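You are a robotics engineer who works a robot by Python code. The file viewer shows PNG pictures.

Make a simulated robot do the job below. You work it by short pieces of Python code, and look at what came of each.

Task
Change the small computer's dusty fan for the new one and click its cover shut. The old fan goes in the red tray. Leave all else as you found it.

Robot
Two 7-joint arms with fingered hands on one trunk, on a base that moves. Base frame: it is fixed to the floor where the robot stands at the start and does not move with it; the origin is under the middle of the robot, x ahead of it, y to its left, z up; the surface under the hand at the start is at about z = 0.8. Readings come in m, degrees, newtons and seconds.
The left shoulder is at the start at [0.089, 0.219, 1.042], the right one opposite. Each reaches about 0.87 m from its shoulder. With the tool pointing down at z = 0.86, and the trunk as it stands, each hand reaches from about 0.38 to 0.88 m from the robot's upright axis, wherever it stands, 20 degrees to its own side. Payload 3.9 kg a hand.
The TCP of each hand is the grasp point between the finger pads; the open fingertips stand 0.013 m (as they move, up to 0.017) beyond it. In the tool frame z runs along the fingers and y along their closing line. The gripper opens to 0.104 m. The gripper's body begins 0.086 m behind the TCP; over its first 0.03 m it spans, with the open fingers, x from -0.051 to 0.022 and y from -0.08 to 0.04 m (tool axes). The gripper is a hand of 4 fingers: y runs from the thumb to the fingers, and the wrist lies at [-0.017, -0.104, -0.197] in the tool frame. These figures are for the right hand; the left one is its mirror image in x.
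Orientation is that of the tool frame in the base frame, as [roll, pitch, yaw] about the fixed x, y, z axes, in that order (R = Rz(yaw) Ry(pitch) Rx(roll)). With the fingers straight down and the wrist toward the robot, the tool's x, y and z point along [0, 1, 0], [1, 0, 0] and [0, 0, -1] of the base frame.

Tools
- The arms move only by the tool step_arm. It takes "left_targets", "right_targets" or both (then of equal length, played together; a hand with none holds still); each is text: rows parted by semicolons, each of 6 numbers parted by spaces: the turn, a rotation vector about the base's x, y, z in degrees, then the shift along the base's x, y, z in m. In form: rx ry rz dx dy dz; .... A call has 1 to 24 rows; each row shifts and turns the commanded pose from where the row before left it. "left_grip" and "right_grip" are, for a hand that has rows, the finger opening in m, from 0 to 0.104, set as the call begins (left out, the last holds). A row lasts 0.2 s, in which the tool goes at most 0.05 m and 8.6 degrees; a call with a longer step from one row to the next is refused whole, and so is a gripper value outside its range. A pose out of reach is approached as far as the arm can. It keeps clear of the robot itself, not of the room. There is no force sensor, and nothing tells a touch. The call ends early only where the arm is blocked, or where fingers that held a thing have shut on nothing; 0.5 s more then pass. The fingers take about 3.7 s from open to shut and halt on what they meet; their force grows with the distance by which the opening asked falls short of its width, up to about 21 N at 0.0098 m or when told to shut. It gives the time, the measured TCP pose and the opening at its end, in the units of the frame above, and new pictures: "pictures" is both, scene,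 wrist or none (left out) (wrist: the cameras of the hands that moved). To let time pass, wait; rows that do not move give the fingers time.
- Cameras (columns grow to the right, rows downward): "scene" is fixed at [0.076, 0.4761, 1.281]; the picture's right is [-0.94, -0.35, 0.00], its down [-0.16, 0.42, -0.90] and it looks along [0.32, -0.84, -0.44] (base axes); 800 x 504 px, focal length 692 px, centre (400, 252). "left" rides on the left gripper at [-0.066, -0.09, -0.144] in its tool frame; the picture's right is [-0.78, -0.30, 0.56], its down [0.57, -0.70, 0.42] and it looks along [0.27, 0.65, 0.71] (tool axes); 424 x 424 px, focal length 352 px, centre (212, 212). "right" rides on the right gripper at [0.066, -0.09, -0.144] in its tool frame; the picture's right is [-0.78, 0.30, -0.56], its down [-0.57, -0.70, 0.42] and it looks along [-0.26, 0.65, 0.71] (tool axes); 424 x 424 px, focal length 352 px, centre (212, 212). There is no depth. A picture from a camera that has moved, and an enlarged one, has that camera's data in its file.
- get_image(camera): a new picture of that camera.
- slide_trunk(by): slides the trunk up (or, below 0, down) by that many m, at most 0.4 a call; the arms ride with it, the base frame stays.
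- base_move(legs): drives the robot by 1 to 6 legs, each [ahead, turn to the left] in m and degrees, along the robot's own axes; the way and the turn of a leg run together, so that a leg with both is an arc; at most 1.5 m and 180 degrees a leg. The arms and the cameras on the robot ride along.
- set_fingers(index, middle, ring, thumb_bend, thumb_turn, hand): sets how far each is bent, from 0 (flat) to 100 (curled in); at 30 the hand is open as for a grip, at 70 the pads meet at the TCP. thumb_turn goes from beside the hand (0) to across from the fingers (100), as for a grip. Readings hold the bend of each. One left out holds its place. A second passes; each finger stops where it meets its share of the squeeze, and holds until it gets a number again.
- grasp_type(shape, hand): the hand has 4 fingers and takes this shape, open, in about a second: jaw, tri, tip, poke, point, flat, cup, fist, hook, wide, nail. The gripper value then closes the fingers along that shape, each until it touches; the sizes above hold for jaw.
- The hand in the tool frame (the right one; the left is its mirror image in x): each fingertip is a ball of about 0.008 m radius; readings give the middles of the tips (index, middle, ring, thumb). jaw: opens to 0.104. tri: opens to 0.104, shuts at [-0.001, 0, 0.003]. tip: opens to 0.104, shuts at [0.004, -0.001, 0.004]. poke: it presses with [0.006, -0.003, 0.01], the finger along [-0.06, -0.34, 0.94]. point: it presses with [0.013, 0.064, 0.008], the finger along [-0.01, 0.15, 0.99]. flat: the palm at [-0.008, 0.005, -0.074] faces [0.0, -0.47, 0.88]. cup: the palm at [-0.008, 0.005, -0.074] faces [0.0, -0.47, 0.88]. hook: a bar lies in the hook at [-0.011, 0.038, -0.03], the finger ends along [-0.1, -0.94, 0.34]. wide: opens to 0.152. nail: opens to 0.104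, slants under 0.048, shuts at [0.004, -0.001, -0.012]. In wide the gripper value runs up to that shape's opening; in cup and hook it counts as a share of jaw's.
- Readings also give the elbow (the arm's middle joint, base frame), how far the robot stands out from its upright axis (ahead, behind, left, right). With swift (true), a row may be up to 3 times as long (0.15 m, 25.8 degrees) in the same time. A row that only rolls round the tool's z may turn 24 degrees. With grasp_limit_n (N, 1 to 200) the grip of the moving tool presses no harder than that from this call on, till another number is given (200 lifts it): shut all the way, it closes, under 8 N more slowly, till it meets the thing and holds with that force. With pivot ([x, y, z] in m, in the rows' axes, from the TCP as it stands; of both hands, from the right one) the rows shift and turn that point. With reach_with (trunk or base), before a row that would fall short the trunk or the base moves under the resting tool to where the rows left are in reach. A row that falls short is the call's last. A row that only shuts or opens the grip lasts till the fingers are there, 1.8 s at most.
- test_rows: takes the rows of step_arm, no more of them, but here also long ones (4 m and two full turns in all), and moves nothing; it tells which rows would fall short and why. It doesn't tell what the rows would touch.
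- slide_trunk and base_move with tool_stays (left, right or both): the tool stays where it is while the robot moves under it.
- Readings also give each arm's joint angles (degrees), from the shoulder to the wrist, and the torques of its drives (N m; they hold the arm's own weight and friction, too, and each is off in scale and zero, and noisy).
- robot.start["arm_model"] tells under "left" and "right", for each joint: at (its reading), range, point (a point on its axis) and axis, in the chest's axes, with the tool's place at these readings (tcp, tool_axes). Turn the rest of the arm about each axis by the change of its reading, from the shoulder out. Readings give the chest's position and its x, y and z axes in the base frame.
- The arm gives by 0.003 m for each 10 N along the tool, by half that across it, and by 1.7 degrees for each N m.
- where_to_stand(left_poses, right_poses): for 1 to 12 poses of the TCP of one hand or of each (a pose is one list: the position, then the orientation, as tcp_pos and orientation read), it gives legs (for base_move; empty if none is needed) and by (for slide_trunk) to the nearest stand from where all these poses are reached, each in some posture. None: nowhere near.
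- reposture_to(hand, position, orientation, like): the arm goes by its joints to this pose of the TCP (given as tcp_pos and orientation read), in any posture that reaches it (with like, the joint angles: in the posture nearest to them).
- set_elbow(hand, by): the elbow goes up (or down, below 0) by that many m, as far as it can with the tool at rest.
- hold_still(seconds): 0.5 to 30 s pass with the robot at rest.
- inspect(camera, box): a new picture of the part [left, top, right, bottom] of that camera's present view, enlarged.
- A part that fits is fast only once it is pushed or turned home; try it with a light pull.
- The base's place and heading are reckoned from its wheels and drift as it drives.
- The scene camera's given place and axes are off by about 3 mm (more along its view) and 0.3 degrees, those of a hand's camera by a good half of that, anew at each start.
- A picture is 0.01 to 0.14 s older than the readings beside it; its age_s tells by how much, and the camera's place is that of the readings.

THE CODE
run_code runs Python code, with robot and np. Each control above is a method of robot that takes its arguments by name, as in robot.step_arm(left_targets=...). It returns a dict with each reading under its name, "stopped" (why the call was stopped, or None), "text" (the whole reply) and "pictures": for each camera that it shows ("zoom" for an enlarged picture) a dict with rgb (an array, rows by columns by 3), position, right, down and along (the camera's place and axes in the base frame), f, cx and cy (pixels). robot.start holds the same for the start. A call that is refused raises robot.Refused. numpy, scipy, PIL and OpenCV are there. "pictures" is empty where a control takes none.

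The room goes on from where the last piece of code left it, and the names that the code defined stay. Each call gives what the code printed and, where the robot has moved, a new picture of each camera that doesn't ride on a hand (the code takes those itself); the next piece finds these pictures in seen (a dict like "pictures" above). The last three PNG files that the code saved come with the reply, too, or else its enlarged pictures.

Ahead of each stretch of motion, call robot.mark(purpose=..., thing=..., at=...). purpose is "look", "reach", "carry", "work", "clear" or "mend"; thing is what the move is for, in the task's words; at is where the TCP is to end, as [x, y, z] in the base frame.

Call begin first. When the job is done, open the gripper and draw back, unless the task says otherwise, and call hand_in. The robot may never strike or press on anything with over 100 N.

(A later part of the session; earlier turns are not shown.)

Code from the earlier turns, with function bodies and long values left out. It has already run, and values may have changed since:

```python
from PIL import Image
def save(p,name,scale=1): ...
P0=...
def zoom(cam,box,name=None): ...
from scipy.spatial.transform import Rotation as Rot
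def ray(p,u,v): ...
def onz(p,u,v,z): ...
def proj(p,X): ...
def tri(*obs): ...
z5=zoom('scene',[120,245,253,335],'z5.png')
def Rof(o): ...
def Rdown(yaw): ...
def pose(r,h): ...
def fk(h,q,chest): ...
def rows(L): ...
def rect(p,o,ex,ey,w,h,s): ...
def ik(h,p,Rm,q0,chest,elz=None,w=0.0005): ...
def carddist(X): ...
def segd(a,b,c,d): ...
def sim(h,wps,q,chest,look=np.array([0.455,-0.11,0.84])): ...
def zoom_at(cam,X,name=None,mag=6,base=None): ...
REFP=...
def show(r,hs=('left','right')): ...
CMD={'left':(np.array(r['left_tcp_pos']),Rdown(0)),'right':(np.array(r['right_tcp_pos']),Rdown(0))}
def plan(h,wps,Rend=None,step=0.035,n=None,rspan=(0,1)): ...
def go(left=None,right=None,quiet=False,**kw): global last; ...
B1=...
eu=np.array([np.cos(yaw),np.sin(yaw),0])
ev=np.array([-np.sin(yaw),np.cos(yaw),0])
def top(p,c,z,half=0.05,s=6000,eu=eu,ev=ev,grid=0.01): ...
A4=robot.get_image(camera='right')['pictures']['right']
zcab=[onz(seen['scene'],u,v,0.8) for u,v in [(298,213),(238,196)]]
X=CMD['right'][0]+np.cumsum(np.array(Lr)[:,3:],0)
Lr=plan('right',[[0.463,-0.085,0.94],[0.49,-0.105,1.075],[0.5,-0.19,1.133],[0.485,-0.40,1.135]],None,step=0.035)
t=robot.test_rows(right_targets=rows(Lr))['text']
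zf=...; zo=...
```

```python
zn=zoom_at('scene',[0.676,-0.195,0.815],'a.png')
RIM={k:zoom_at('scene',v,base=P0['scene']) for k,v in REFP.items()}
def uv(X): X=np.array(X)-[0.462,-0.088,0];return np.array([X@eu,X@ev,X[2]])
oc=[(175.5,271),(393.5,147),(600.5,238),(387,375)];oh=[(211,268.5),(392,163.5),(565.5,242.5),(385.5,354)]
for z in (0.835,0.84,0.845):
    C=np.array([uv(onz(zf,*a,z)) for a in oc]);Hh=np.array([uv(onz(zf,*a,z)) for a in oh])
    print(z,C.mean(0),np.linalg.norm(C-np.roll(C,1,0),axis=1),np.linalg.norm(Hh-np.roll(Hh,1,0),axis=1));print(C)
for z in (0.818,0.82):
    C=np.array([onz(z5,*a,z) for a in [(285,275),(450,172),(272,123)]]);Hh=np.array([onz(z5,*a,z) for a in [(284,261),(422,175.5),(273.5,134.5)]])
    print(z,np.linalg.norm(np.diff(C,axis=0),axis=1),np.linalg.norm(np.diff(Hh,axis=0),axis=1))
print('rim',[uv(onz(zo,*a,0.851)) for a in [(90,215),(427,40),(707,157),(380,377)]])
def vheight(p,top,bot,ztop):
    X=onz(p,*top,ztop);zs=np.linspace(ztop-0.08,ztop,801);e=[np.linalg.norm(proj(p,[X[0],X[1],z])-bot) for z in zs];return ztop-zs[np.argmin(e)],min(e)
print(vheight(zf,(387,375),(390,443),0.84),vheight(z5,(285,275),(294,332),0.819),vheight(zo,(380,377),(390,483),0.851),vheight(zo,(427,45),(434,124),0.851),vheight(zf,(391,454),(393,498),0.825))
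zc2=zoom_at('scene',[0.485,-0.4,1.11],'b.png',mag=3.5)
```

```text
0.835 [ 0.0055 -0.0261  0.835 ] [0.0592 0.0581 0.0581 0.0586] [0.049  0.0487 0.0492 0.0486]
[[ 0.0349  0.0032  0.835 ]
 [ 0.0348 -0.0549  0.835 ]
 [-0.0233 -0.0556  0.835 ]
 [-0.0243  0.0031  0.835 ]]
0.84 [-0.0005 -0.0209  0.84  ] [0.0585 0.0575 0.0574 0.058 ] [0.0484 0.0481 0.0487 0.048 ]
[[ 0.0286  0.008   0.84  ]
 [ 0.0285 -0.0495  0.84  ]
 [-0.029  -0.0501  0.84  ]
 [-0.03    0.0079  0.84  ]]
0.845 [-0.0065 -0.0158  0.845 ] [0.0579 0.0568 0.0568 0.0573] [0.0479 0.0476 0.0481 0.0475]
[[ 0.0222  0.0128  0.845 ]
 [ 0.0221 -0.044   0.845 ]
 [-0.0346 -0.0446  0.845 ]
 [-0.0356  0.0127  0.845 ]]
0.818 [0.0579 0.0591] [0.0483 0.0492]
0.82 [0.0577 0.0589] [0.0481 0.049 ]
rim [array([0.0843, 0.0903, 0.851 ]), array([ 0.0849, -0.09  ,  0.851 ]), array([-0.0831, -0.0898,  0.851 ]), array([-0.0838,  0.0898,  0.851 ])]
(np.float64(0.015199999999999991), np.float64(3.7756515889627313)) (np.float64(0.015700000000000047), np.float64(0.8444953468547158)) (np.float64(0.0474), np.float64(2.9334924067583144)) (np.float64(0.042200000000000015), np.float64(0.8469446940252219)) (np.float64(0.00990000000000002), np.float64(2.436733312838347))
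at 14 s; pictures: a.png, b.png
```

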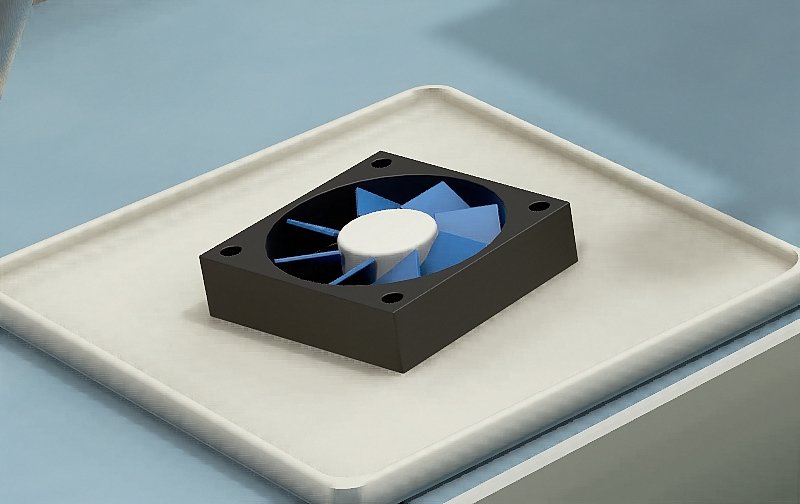

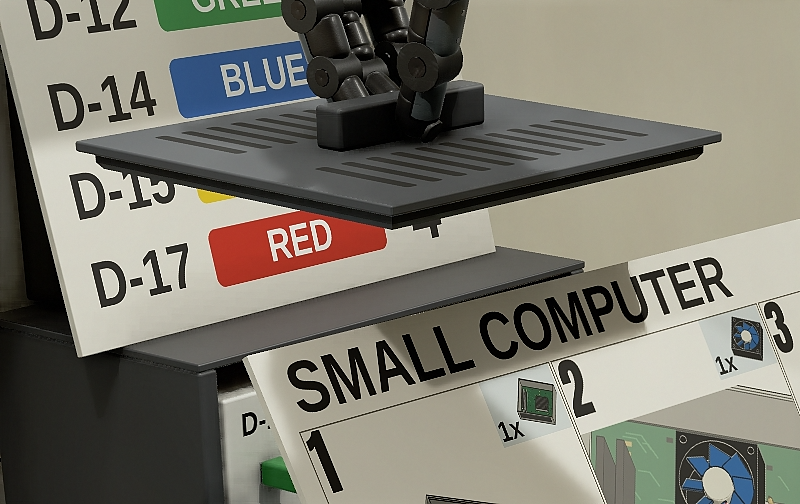

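```python
def W(u,v,z): return np.array([0.462,-0.088,0])+eu*u+ev*v+np.array([0,0,z])
of=W(-0.0015,-0.022,0.829)
Ll=plan('left',[[0.485,0.02,0.96],of+[0.003,0.012,0.085],of+[0,0,0.06]],None)
t=robot.test_rows(left_targets=rows(Ll))['text'];print(len(Ll),t[:200])
if t.startswith('every'):
    robot.mark(purpose='reach',thing='dusty fan',at=[float(x) for x in of])
    r=robot.grasp_type(shape='tri',hand='left');show(r,['left'])
    r=go(left=Ll,left_grip=0.078)
    B2=robot.get_image(camera='left')['pictures']['left'];save(B2,'l.png',2)
    B2z=zoom_at('left',W(-0.0015,-0.022,0.835),'a.png',mag=2.6)
```

```text
13 every row is in reach
left fingertips at the last pose, as now bent (base frame): [[0.507, -0.137, 0.887], [0.515, -0.115, 0.886], [0.522, -0.092, 0.89], [0.397, -0.092, 0.889]]
t 14.5 stopped None chest [0.0001, -0.0004, 1.1097]
left [0.5199, 0.1911, 0.9821] [-179.9, 0.0, 73.5] w 0.1036 elbow [0.2042, 0.4813, 1.0478] card 0.762
  q [32.7, 70.4, -20.6, 134.8, 61.8, -81.4, 43.9] tau [14.43, 5.3, 10.54, 0.79, -0.86, 0.74, 0.23]
  bend [30.0, 30.0, 92.0, 30.0, 98.0] tips [[-0.0118, 0.0587, 0.0032], [0.0108, 0.0594, 0.0045], [0.0296, -0.0081, -0.0488], [0.001, -0.0602, 0.0013]]
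left cmd [ 0.4544 -0.1087  0.889 ] meas-cmd mm [-1.5 -1.   0.6] deg [ 0.15  0.16 -0.2 ]
t 17.5 stopped None chest [0.0005, -0.0001, 1.1113]
left [0.4529, -0.1097, 0.8896] [-179.8, -0.1, 73.5] w 0.0778 elbow [0.3462, 0.2731, 0.9972] card 0.529
  q [60.0, 25.6, -68.4, 121.2, 30.0, -95.7, 78.9] tau [16.02, 0.59, 10.7, 3.56, -1.03, 0.35, 0.25]
  bend [40.0, 40.0, 95.0, 40.0, 99.0] tips [[-0.0111, 0.0465, 0.0047], [0.0115, 0.0472, 0.004], [0.0305, -0.0069, -0.0531], [0.0004, -0.0479, 0.0026]]
at 18 s; pictures: scene, l.png, a.png
```

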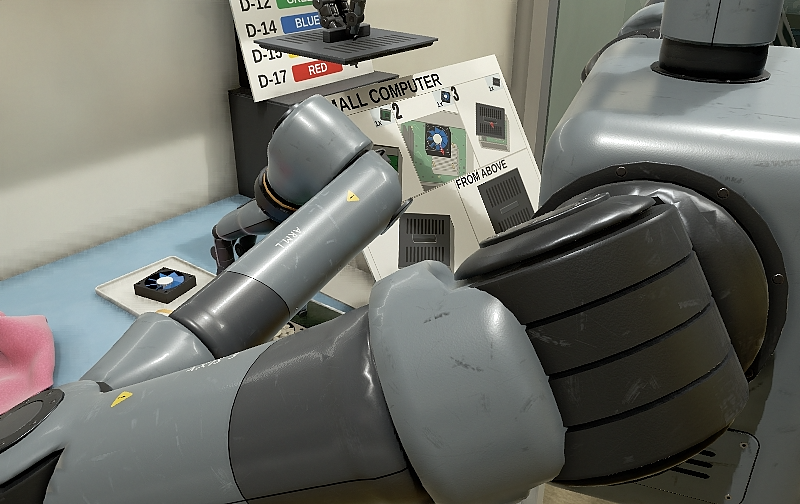

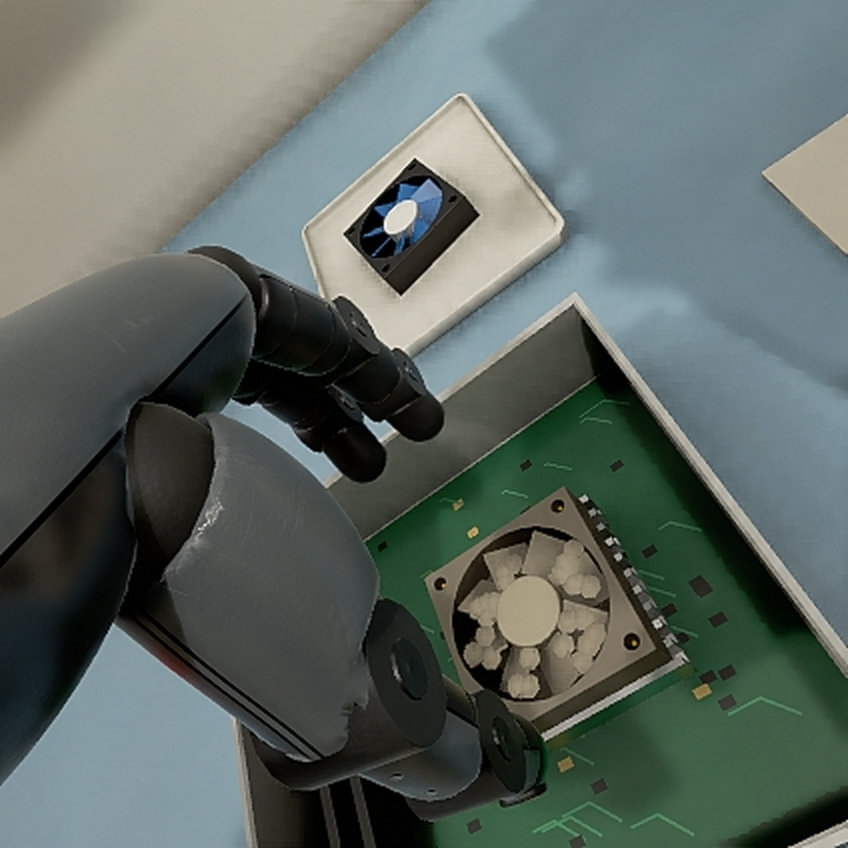

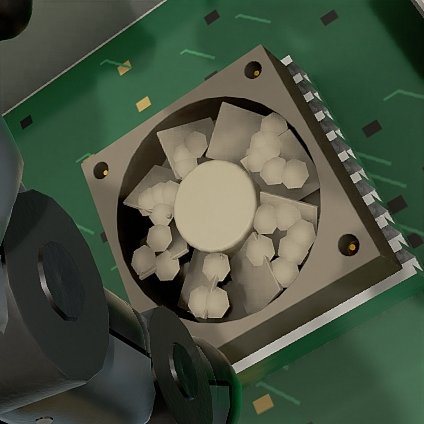

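```python
def multi(cam,Xs,name,mag=6,base=None):
    base=base or robot.get_image(camera=cam)['pictures'][cam]
    zs=[zoom_at(cam,X,mag=mag,base=base) for X in Xs]
    Image.fromarray(np.hstack([z['rgb'] for z in zs])).save(name);return zs
B2c=multi('left',[onz(B2z,*a,0.839) for a in [(101,170),(253,70),(349,245)]],'a.png',base=B2)
B2n=multi('left',[[0.676,-0.195,0.815],W(0.084,-0.09,0.84)],'b.png',mag=5,base=B2)
for a,b in zip(oh[:3],[(101,170),(253,70),(349,245)]):
    X,e=tri((zf,*a),(B2z,*b));print(uv(X),e)
for a,b in zip(oc[:3],[(81,162),(262,43),(379,254)]):
    X,e=tri((zf,*a),(B2z,*b));print(uv(X),e,uv(onz(B2z,*b,0.838)))
```

```text
[0.0246 0.0011 0.8374] [0.001620676909613475, 0.0016206769096136031]
[ 0.0246 -0.0471  0.8376] [0.0017633986981378115, 0.001763398698137828]
[-0.0241 -0.0473  0.8378] [0.001594846709673921, 0.0015948467096737766]
[0.0299 0.0058 0.8373] [0.00143028196808488, 0.0014302819680848062] [0.0278 0.0045 0.838 ]
[ 0.0298 -0.0524  0.837 ] [0.0016756729407692288, 0.0016756729407693392] [ 0.0274 -0.0534  0.838 ]
[-0.0289 -0.0521  0.8384] [0.0015418469108807536, 0.0015418469108806907] [-0.0302 -0.0529  0.838 ]
at 18 s; pictures: a.png, b.png
```

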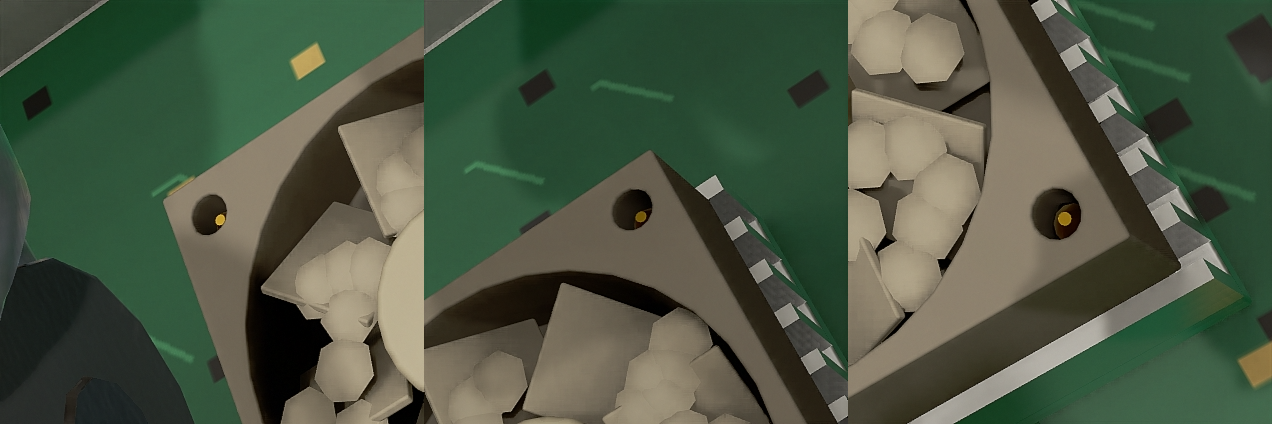

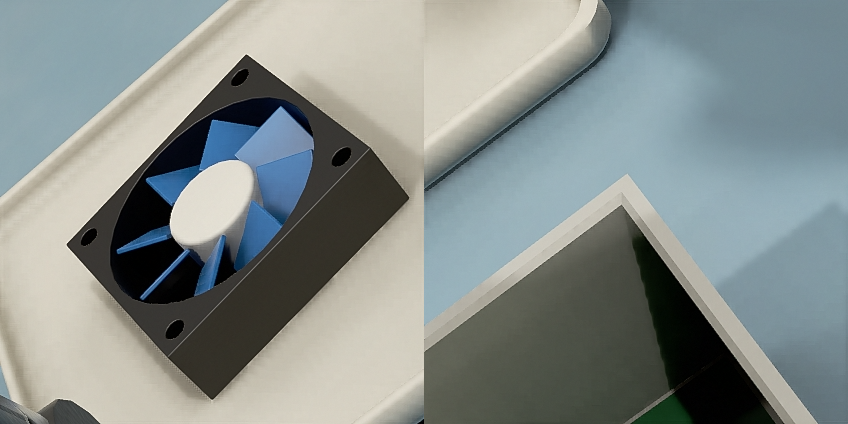

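```python
g=W(-0.0010,-0.0243,0.8357)
robot.mark(purpose='reach',thing='dusty fan',at=[float(x) for x in g])
r=go(left=plan('left',[g+[0.0004,0.0003,0]],n=5),left_grip=0.07)
B3=robot.get_image(camera='left')['pictures']['left'];save(B3,'l.png',2)
HO=[W(-0.0013+a*0.024,-0.0243+b*0.024,0.8378) for a,b in ((1,1),(1,-1),(-1,-1),(-1,1))]
B3c=multi('left',HO[:3],'a.png',base=B3)
B3z=zoom_at('left',W(-0.0015,-0.026,0.835),'b.png',mag=2)
print([proj(z,X) for z,X in zip(B3c,HO)])
B3r=r
```

```text
left cmd [ 0.4546 -0.1107  0.8357] meas-cmd mm [ 1.4 -0.9 -0.6] deg [-0.1   0.03 -0.2 ]
t 19.0 stopped None chest [0.0008, -0.0003, 1.1093]
left [0.456, -0.1116, 0.8351] [-180.0, 0.1, 73.5] w 0.0704 elbow [0.3355, 0.2794, 0.9799] card 0.532
  q [57.2, 25.8, -74.4, 117.6, 24.7, -89.5, 80.5] tau [16.14, -0.03, 10.29, 3.53, -1.02, 0.32, 0.17]
  bend [43.0, 43.0, 95.0, 43.0, 99.0] tips [[-0.0107, 0.0426, 0.004], [0.0111, 0.043, 0.0038], [0.0305, -0.0069, -0.0531], [-0.0001, -0.0432, 0.0031]]
[array([209.5651, 209.5593]), array([209.7416, 211.2388]), array([209.4384, 212.9315])]
at 19 s; pictures: scene, l.png, a.png, b.png
```

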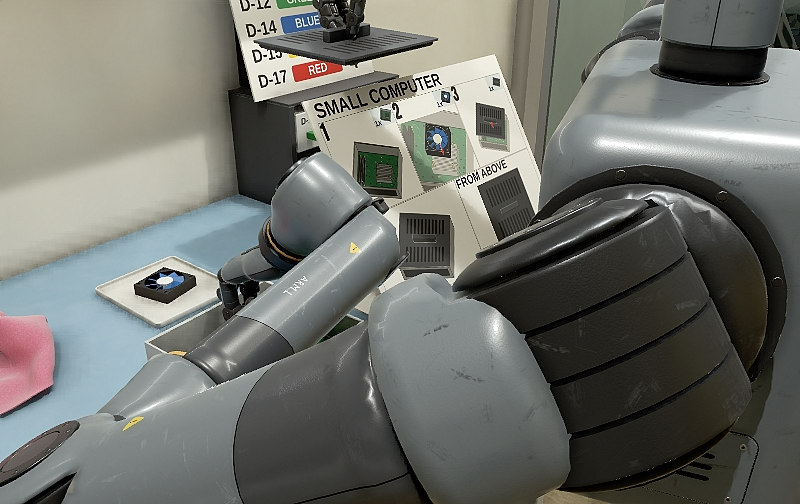

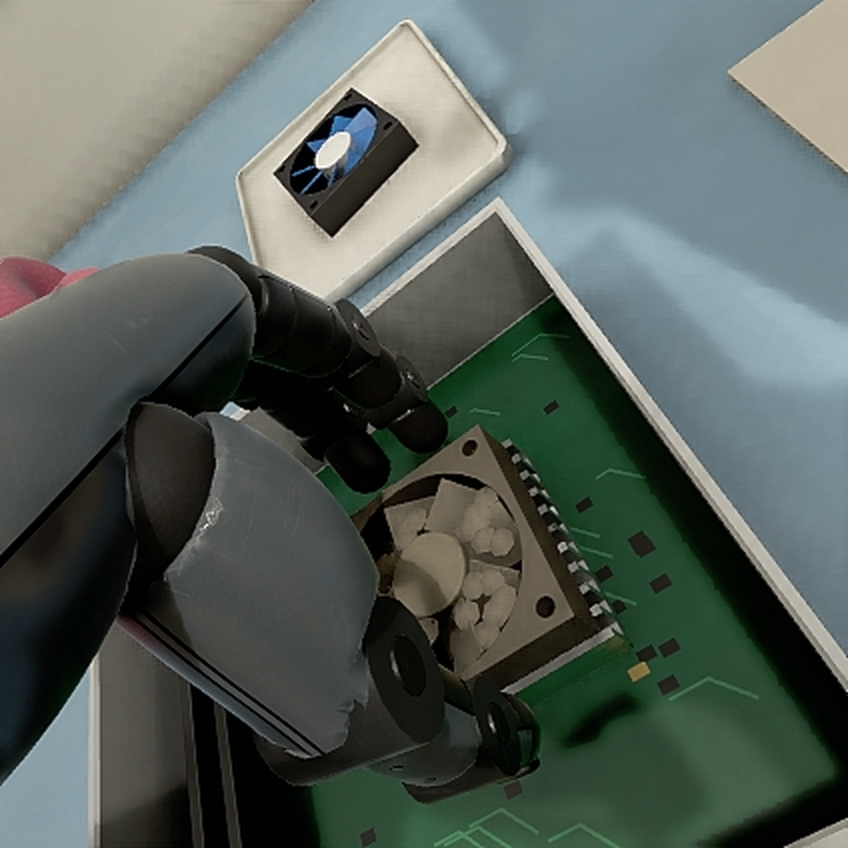

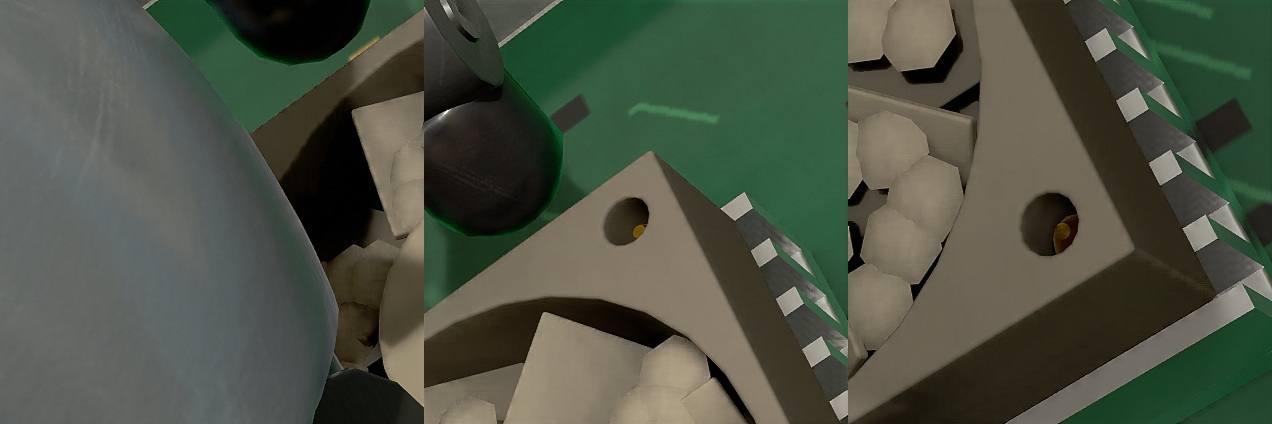

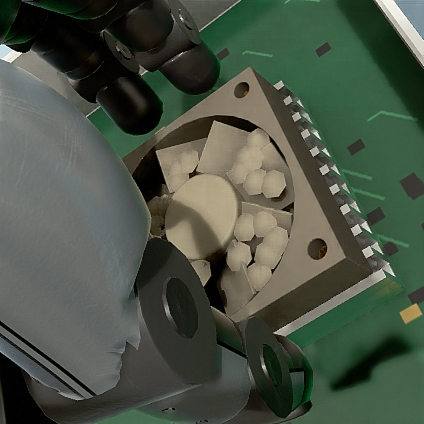

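```python
import time
def mosaic(cam,n=4):
    base=robot.get_image(camera=cam)['pictures'][cam];s=424//n
    im=np.zeros((424*n,424*n,3),np.uint8)
    for i in range(n):
        for j in range(n):
            z=zoom(cam,[j*s,i*s,(j+1)*s,(i+1)*s]);im[i*424:(i+1)*424,j*424:(j+1)*424]=z['rgb']
            if i==0 and j==0: p=dict(z)
    p['rgb']=im;return p
t0=time.time();M3=mosaic('left');print(time.time()-t0,M3['f'],M3['cx'])
r=go(left=[[0]*6],left_grip=0.0)
M4=mosaic('left');FAN_CMD=(CMD['left'][0].copy(),CMD['left'][1].copy());M4r=r
robot.mark(purpose='work',thing='dusty fan',at=[float(x) for x in CMD['left'][0]+[0,0,0.02]])
r=go(left=[[0,0,0,0,0,d] for d in (0.002,0.003,0.003,0.004,0.004,0.004)])
M5=mosaic('left');M5r=r
Image.fromarray(M4['rgb'][700:1600,600:1500]).save('a.png');Image.fromarray(M5['rgb'][700:1600,600:1500]).save('b.png')
```

```text
5.731663227081299 1409.8 848.0
left cmd [ 0.4546 -0.1107  0.8357] meas-cmd mm [ 1.5 -0.9 -0.6] deg [-0.1   0.03 -0.2 ]
t 20.5 stopped None chest [0.0009, -0.0004, 1.1093]
left [0.4561, -0.1116, 0.8351] [-180.0, 0.1, 73.5] w 0.0509 elbow [0.3355, 0.2794, 0.9799] card 0.532
  q [57.2, 25.8, -74.4, 117.6, 24.7, -89.5, 80.6] tau [16.58, -0.25, 10.9, 3.86, -1.03, 0.19, 0.25]
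  bend [52.0, 52.0, 98.0, 49.0, 100.0] tips [[-0.0102, 0.0308, 0.004], [0.0114, 0.0308, 0.0039], [0.0306, -0.0071, -0.0594], [-0.0003, -0.0374, 0.0031]]
left cmd [ 0.4546 -0.1107  0.8557] meas-cmd mm [-0.2 -0.5  0.7] deg [-0.07  0.12 -0.1 ]
t 22.0 stopped None chest [0.0009, -0.0004, 1.1093]
left [0.4544, -0.1112, 0.8564] [-179.9, 0.1, 73.6] w 0.0495 elbow [0.3399, 0.2772, 0.9851] card 0.531
  q [58.2, 25.7, -72.2, 119.1, 26.6, -91.9, 79.9] tau [17.09, 0.37, 11.17, 3.82, -0.97, 0.25, 0.17]
  bend [52.0, 52.0, 100.0, 50.0, 100.0] tips [[-0.0102, 0.0308, 0.004], [0.0114, 0.0308, 0.0039], [0.0304, -0.0056, -0.0622], [-0.0003, -0.0374, 0.0031]]
at 22 s; pictures: scene, a.png, b.png
```

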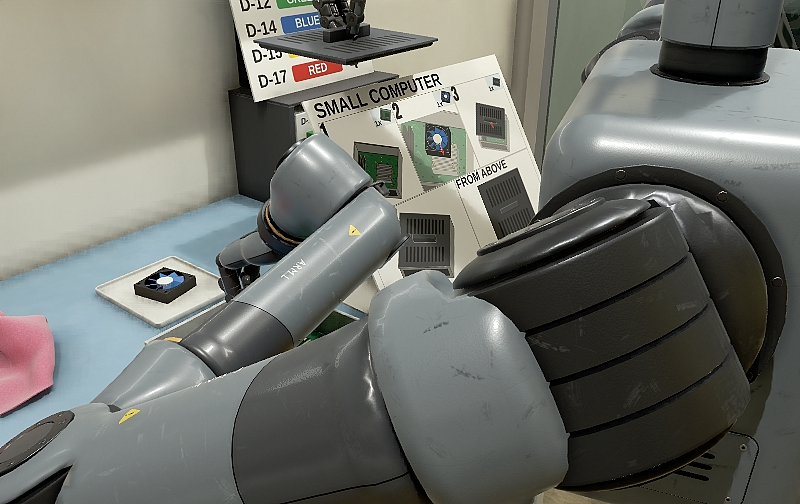

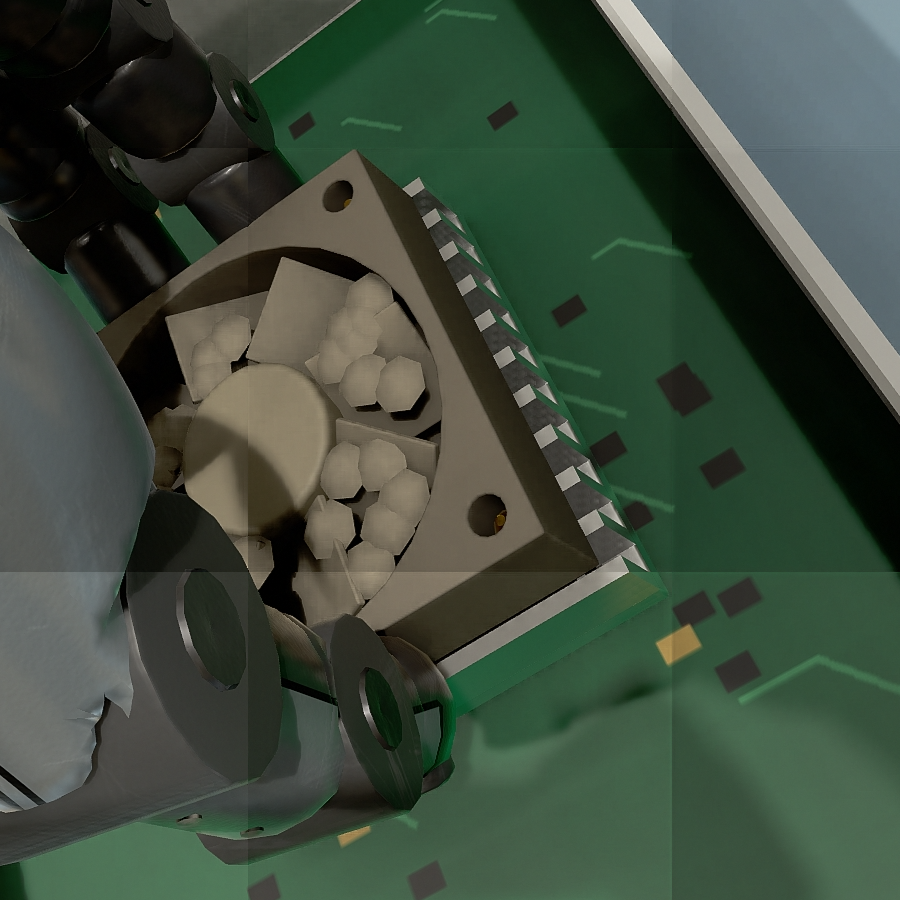

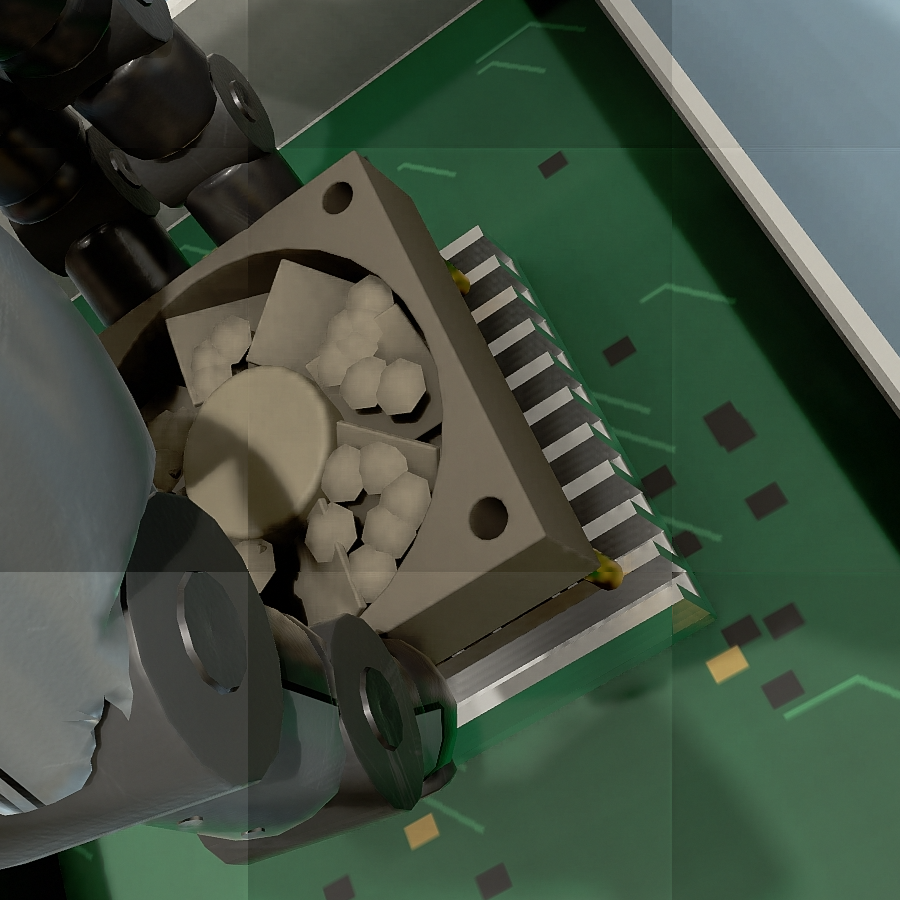

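```python
p0=CMD['left'][0]
Ll=plan('left',[p0+[0,0.003,0.03],p0+[0.012,0.06,0.06],[0.51,0.2,0.92],[0.525,0.275,0.885]],Rdown(-12))
t=robot.test_rows(left_targets=rows(Ll))['text'];print(len(Ll),t[:200])
if t.startswith('every'):
    robot.mark(purpose='carry',thing='dusty fan',at=[0.525,0.275,0.82])
    r=go(left=Ll)
    B6=robot.get_image(camera='left')['pictures']['left'];save(B6,'l.png',2)
    zp=zoom_at('scene',[0.455,-0.11,0.84],'b.png')
```

```text
17 every row is in reach
left fingertips at the last pose, as now bent (base frame): [[0.553, 0.259, 0.881], [0.558, 0.279, 0.881], [0.526, 0.305, 0.948], [0.489, 0.283, 0.882]]
left cmd [0.525 0.275 0.885] meas-cmd mm [-0.4  0.8  0.7] deg [ 0.08 -0.12  0.2 ]
t 25.8 stopped None chest [0.0008, -0.0, 1.1092]
left [0.5246, 0.2758, 0.8857] [179.9, -0.1, 78.2] w 0.0496 elbow [0.1324, 0.5078, 1.0989] card 0.821
  q [16.4, 87.6, -25.5, 131.5, 56.7, -55.0, 45.0] tau [12.3, 7.18, 11.61, 1.12, -0.92, 0.73, 0.29]
  bend [52.0, 52.0, 100.0, 50.0, 100.0] tips [[-0.0102, 0.0308, 0.004], [0.0114, 0.0308, 0.0039], [0.0301, -0.0046, -0.0636], [-0.0003, -0.0374, 0.0031]]
at 26 s; pictures: scene, l.png, b.png
```

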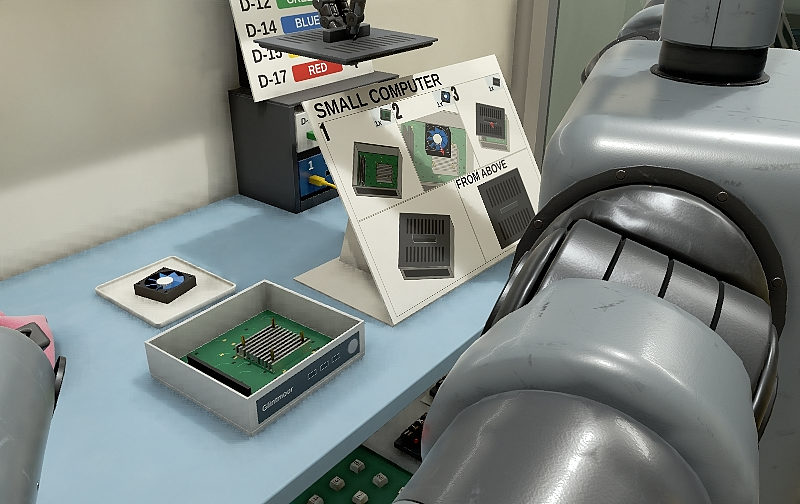

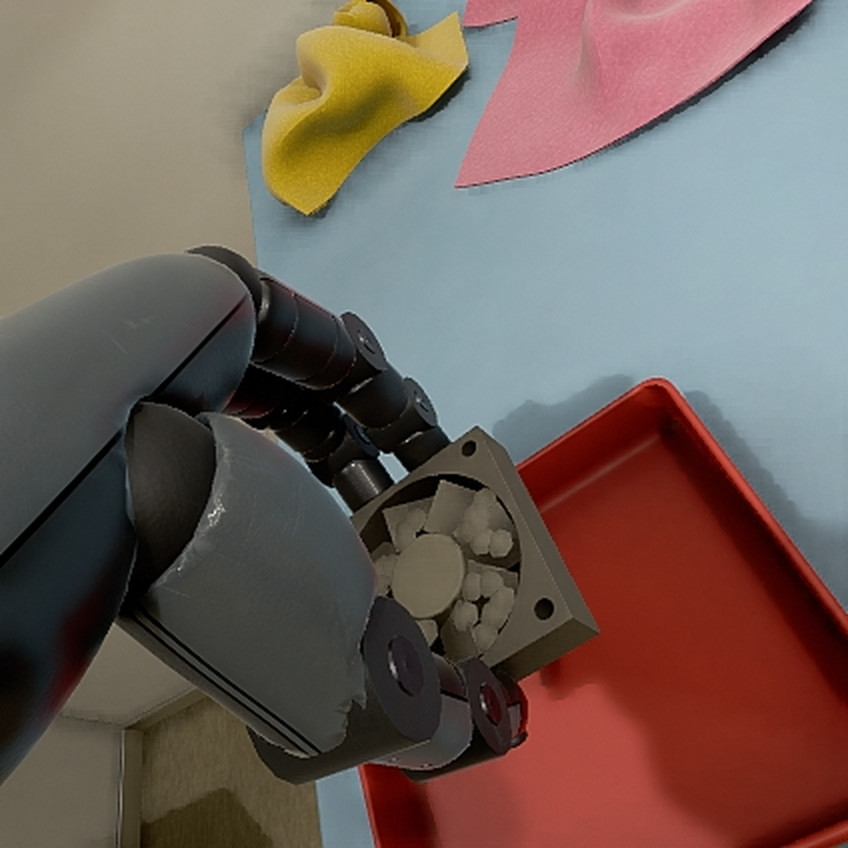

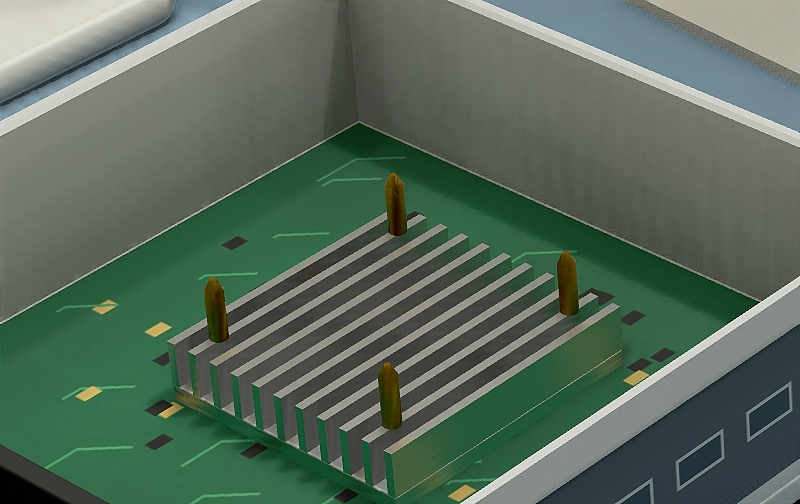

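```python
print('rim corner',tri((B1,574/2,614/2),(B6,658/2,378/2)),'floor corner',tri((B1,580/2,645/2),(B6,664/2,428/2)),'pink corner',tri((P0['left'],400/2,428/2),(B6,455/2,186/2)))
for z in (0.825,0.835):
    print([onz(B6,u/2,v/2,z) for u,v in [(660,374),(518,467),(846,615),(780,846),(846,822),(358,770),(375,846)]])
```

```text
rim corner (array([0.5594, 0.1939, 0.8247]), [0.0002956696862397355, 0.00029566968623968436]) floor corner (array([0.554 , 0.2035, 0.8094]), [0.00022584577801360384, 0.00022584577801362864]) pink corner (array([0.7532, 0.1753, 0.8023]), [0.00019357718100373244, 0.00019357718100349022])
[array([0.5602, 0.1926, 0.825 ]), array([0.5734, 0.2485, 0.825 ]), array([0.4713, 0.2117, 0.825 ]), array([0.4445, 0.2611, 0.825 ]), array([0.4404, 0.246 , 0.825 ]), array([0.5304, 0.3551, 0.825 ]), array([0.5078, 0.36  , 0.825 ])]
[array([0.5534, 0.1944, 0.835 ]), array([0.566 , 0.2475, 0.835 ]), array([0.4689, 0.2126, 0.835 ]), array([0.4435, 0.2595, 0.835 ]), array([0.4396, 0.2452, 0.835 ]), array([0.5251, 0.3489, 0.835 ]), array([0.5037, 0.3535, 0.835 ])]
at 26 s; pictures: none, as the robot has not moved
```

```python
robot.mark(purpose='carry',thing='dusty fan',at=[0.5155,0.281,0.8175])
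r=go(left=plan('left',[[0.5165,0.2805,0.855],[0.515,0.281,0.8178]],Rdown(-13),n=6))
B7=robot.get_image(camera='left')['pictures']['left'];save(B7,'l.png',2)
zoom('left',[170,190,340,400],'a.png');
```

```text
left cmd [0.515  0.281  0.8178] meas-cmd mm [ 0.4  0.9 -0.2] deg [ 0.19 -0.04  0.2 ]
t 27.4 stopped None chest [0.0008, -0.0001, 1.1092]
left [0.5154, 0.2819, 0.8176] [180.0, -0.2, 77.2] w 0.0494 elbow [0.1221, 0.5068, 1.065] card 0.812
  q [10.2, 82.9, -30.4, 128.9, 45.4, -49.5, 45.3] tau [12.02, 7.17, 11.07, 1.73, -0.77, 0.84, 0.19]
  bend [52.0, 52.0, 100.0, 50.0, 99.0] tips [[-0.0102, 0.0308, 0.004], [0.0114, 0.0308, 0.0039], [0.0297, -0.0036, -0.0641], [-0.0004, -0.0365, 0.0033]]
at 27 s; pictures: scene, l.png, a.png
```

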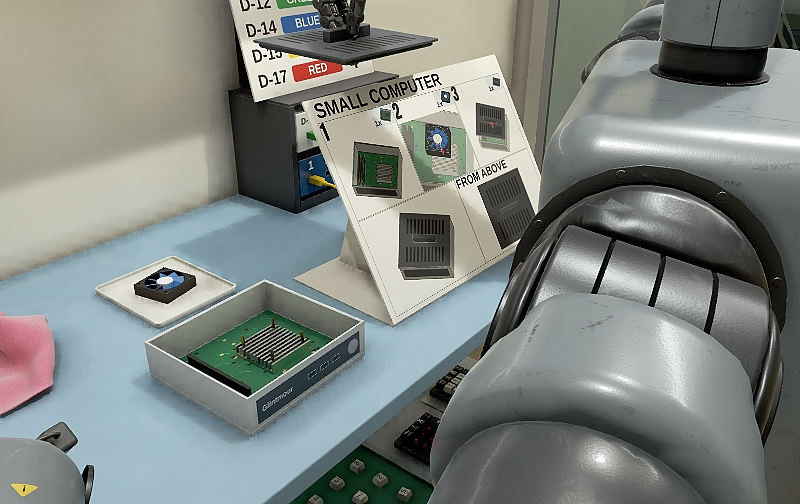

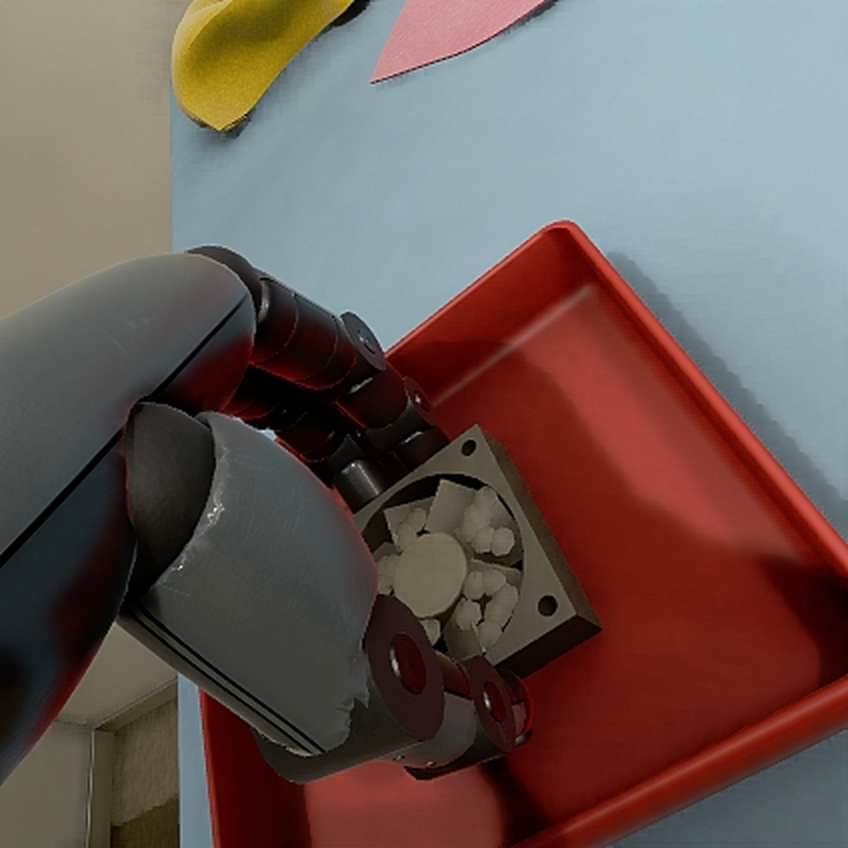

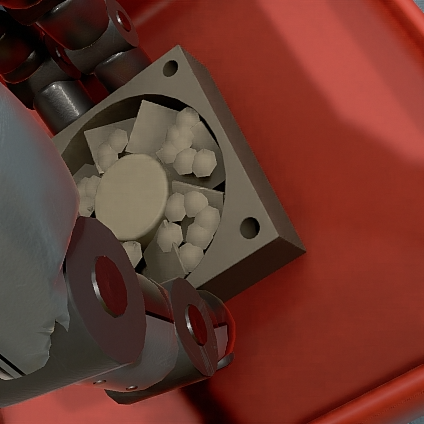

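```python
C=np.array([onz(B2n[0],*a,0.8195) for a in [(66,245),(247,54),(369,147),(169,357)]]);print(C,C.mean(0))
d=(C[0]+C[1]-C[2]-C[3]);d2=(C[0]+C[3]-C[1]-C[2]);ny=(np.degrees(np.arctan2(d[1],d[0]))+np.degrees(np.arctan2(d2[1],d2[0]))-90)/2;print(ny)
for a,b in zip([(199,257),(380,151),(570,202),(393,313)],[(66,245),(247,54),(369,147),(169,357)]): print(tri((zn,*a),(B2n[0],*b)))
nf=C.mean(0)
robot.mark(purpose='clear',thing='dusty fan',at=[0.515,0.281,0.86])
r=go(left=[[0]*6],left_grip=0.069)
B8=robot.get_image(camera='left')['pictures']['left'];save(B8,'a.png',2)
Ll=plan('left',[[0.515,0.279,0.855],[0.53,0.21,0.905],[0.64,-0.09,0.92],[nf[0],nf[1],0.868]],Rdown(ny),step=0.04)
t=robot.test_rows(left_targets=rows(Ll))['text'];print(len(Ll),t[:200])
if t.startswith('every') and r['left_gripper_width']>0.065:
    robot.mark(purpose='reach',thing='new fan',at=[float(nf[0]),float(nf[1]),0.818])
    r=go(left=Ll)
    M9=mosaic('left');save(M9,'l.png',0.5)
    Image.fromarray(top(M9,nf,0.8195,half=0.05,s=8000,eu=Rdown(ny)[:,1],ev=Rdown(ny)[:,0])).save('b.png')
```

```text
[[ 0.7044 -0.1695  0.8195]
 [ 0.6984 -0.2274  0.8195]
 [ 0.6415 -0.2216  0.8195]
 [ 0.6465 -0.1641  0.8195]] [ 0.6727 -0.1957  0.8195]
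-5.509614678602759
(array([ 0.7098, -0.17  ,  0.8181]), [0.0015970875635648878, 0.0015970875635648728])
(array([ 0.7053, -0.229 ,  0.8174]), [0.0017495774584467, 0.001749577458446658])
(array([ 0.6461, -0.2226,  0.8181]), [0.0016108219397988211, 0.001610821939798671])
(array([ 0.6515, -0.1645,  0.8181]), [0.0017786114948340182, 0.001778611494834054])
left cmd [0.515  0.281  0.8178] meas-cmd mm [ 0.4  0.8 -0.4] deg [ 0.19 -0.04  0.2 ]
t 28.9 stopped None chest [0.0007, -0.0001, 1.1092]
left [0.5154, 0.2818, 0.8174] [180.0, -0.2, 77.2] w 0.0694 elbow [0.1221, 0.5068, 1.065] card 0.812
  q [10.2, 82.8, -30.5, 128.9, 45.3, -49.5, 45.3] tau [11.76, 7.11, 11.25, 2.08, -0.83, 0.8, 0.22]
  bend [43.0, 44.0, 96.0, 43.0, 99.0] tips [[-0.0108, 0.0416, 0.0041], [0.0109, 0.0427, 0.0044], [0.0298, -0.0071, -0.0555], [-0.0004, -0.044, 0.0036]]
20 every row is in reach
left fingertips at the last pose, as now bent (base frame): [[0.714, -0.211, 0.865], [0.716, -0.189, 0.865], [0.669, -0.165, 0.924], [0.629, -0.191, 0.866]]
left cmd [ 0.6727 -0.1957  0.868 ] meas-cmd mm [ 0.4 -0.2 -1.3] deg [0.11 0.09 0.11]
t 33.4 stopped None chest [0.0006, -0.0003, 1.1105]
left [0.6731, -0.1959, 0.8667] [-179.9, -0.1, 84.6] w 0.0698 elbow [0.3519, 0.1044, 1.0669] card 0.384
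  q [82.3, -3.0, -70.7, 46.8, 43.2, -67.8, 67.0] tau [22.0, 2.98, 7.21, 1.59, -0.99, 0.51, 0.28]
  bend [43.0, 43.0, 95.0, 43.0, 99.0] tips [[-0.0108, 0.0416, 0.0041], [0.0102, 0.0432, 0.0039], [0.0301, -0.0071, -0.0539], [-0.0004, -0.044, 0.0036]]
at 33 s; pictures: scene, a.png, l.png, b.png
```

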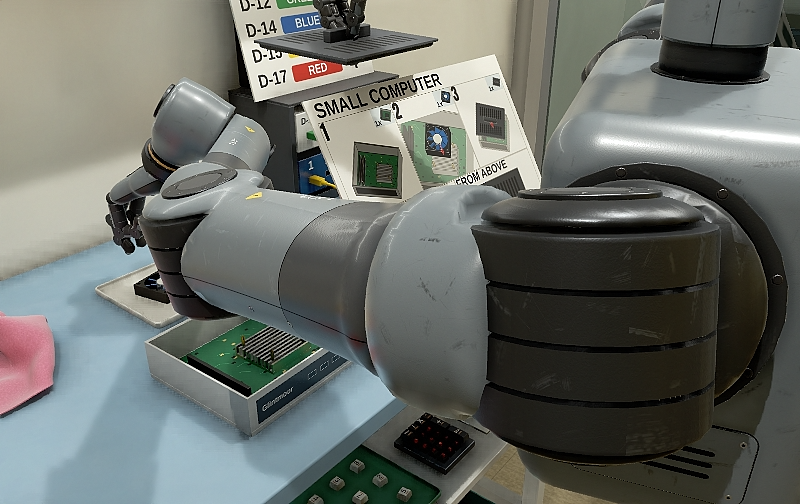

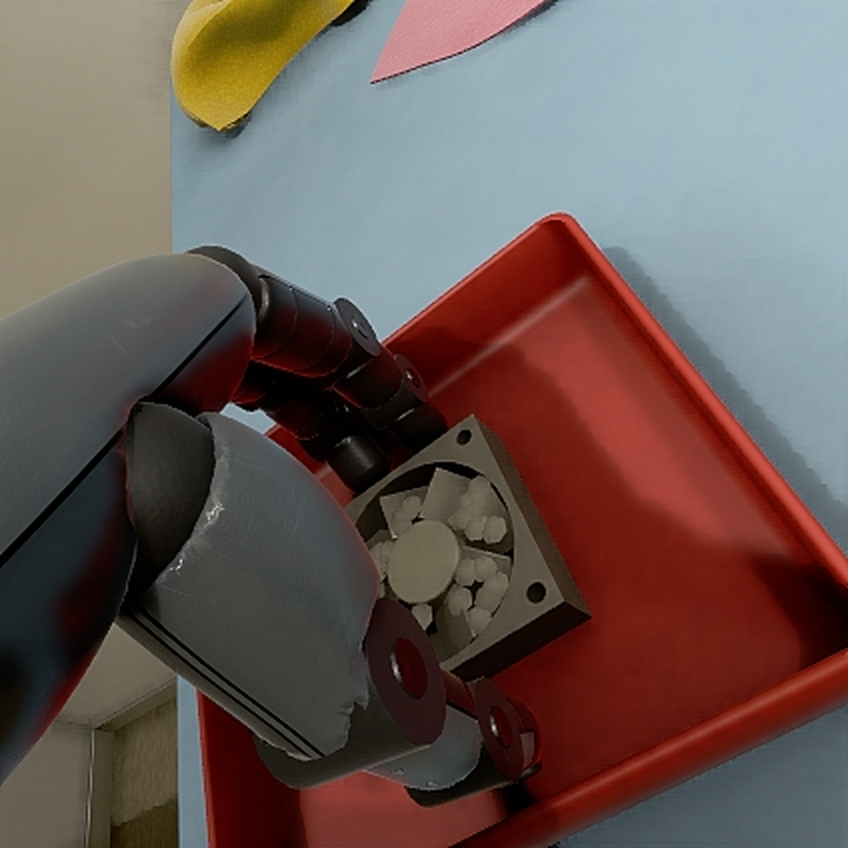

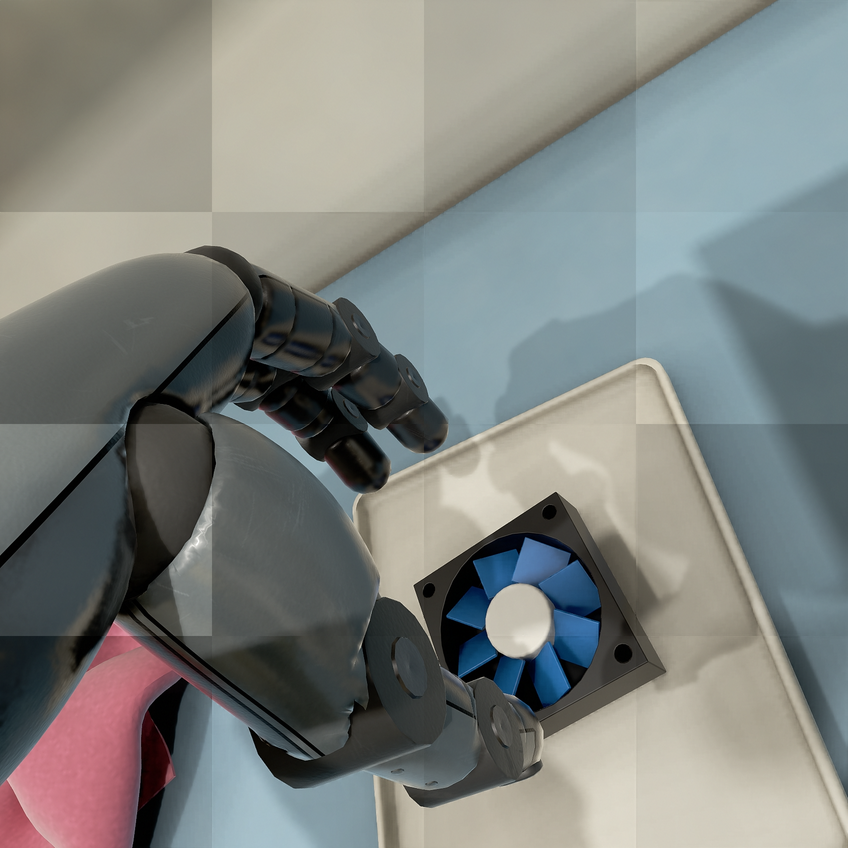

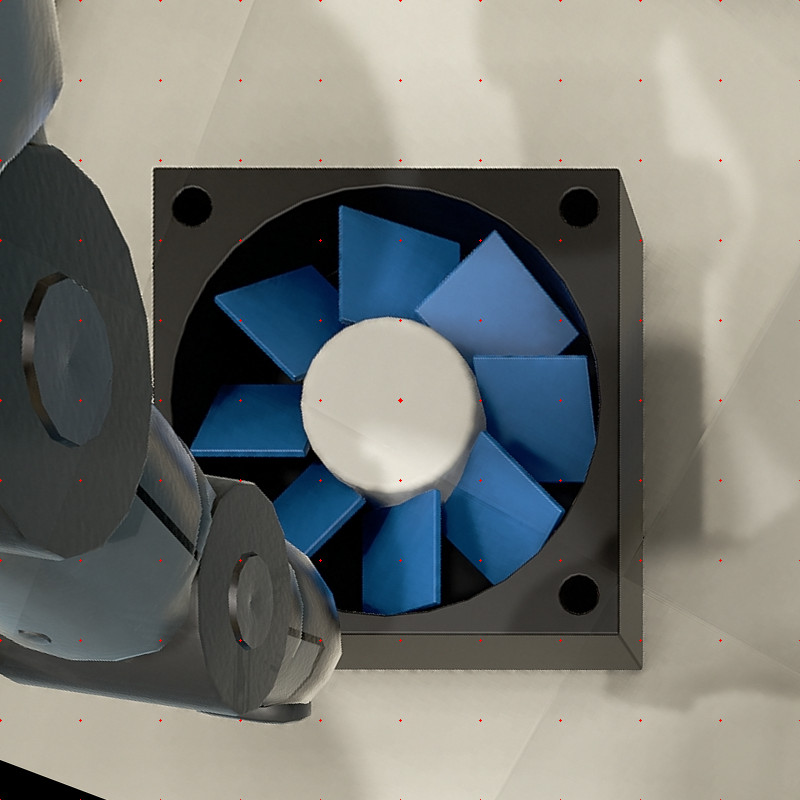

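```python
nu,nv=Rdown(ny)[:,1],Rdown(ny)[:,0]
nf2=nf+nv*0.0018
g=np.array([nf2[0],nf2[1],0.8188])+nu*0.0003+nv*0.0003
robot.mark(purpose='reach',thing='new fan',at=[float(x) for x in g])
r=go(left=plan('left',[g],n=5))
M10=mosaic('left');Image.fromarray(M10['rgb'][700:1600,600:1500]).save('a.png')
Image.fromarray(top(M10,r['left_tcp_pos'],0.8195,half=0.05,s=8000,eu=nu,ev=nv)).save('b.png')
```

```text
left cmd [ 0.6732 -0.1936  0.8188] meas-cmd mm [0.6 0.6 1.1] deg [-0.   -0.    0.11]
t 34.8 stopped None chest [0.0006, -0.0004, 1.1104]
left [0.6738, -0.193, 0.8199] [180.0, 0.0, 84.6] w 0.0698 elbow [0.3519, 0.1044, 1.0669] card 0.384
  q [83.9, -2.8, -84.7, 45.1, 51.8, -59.7, 72.9] tau [23.26, 3.35, 7.35, -0.1, -0.95, 0.22, 0.25]
  bend [43.0, 43.0, 95.0, 43.0, 99.0] tips [[-0.0108, 0.0416, 0.0041], [0.0102, 0.0432, 0.0039], [0.0301, -0.0071, -0.0539], [-0.0004, -0.044, 0.0036]]
at 35 s; pictures: scene, a.png, b.png
```

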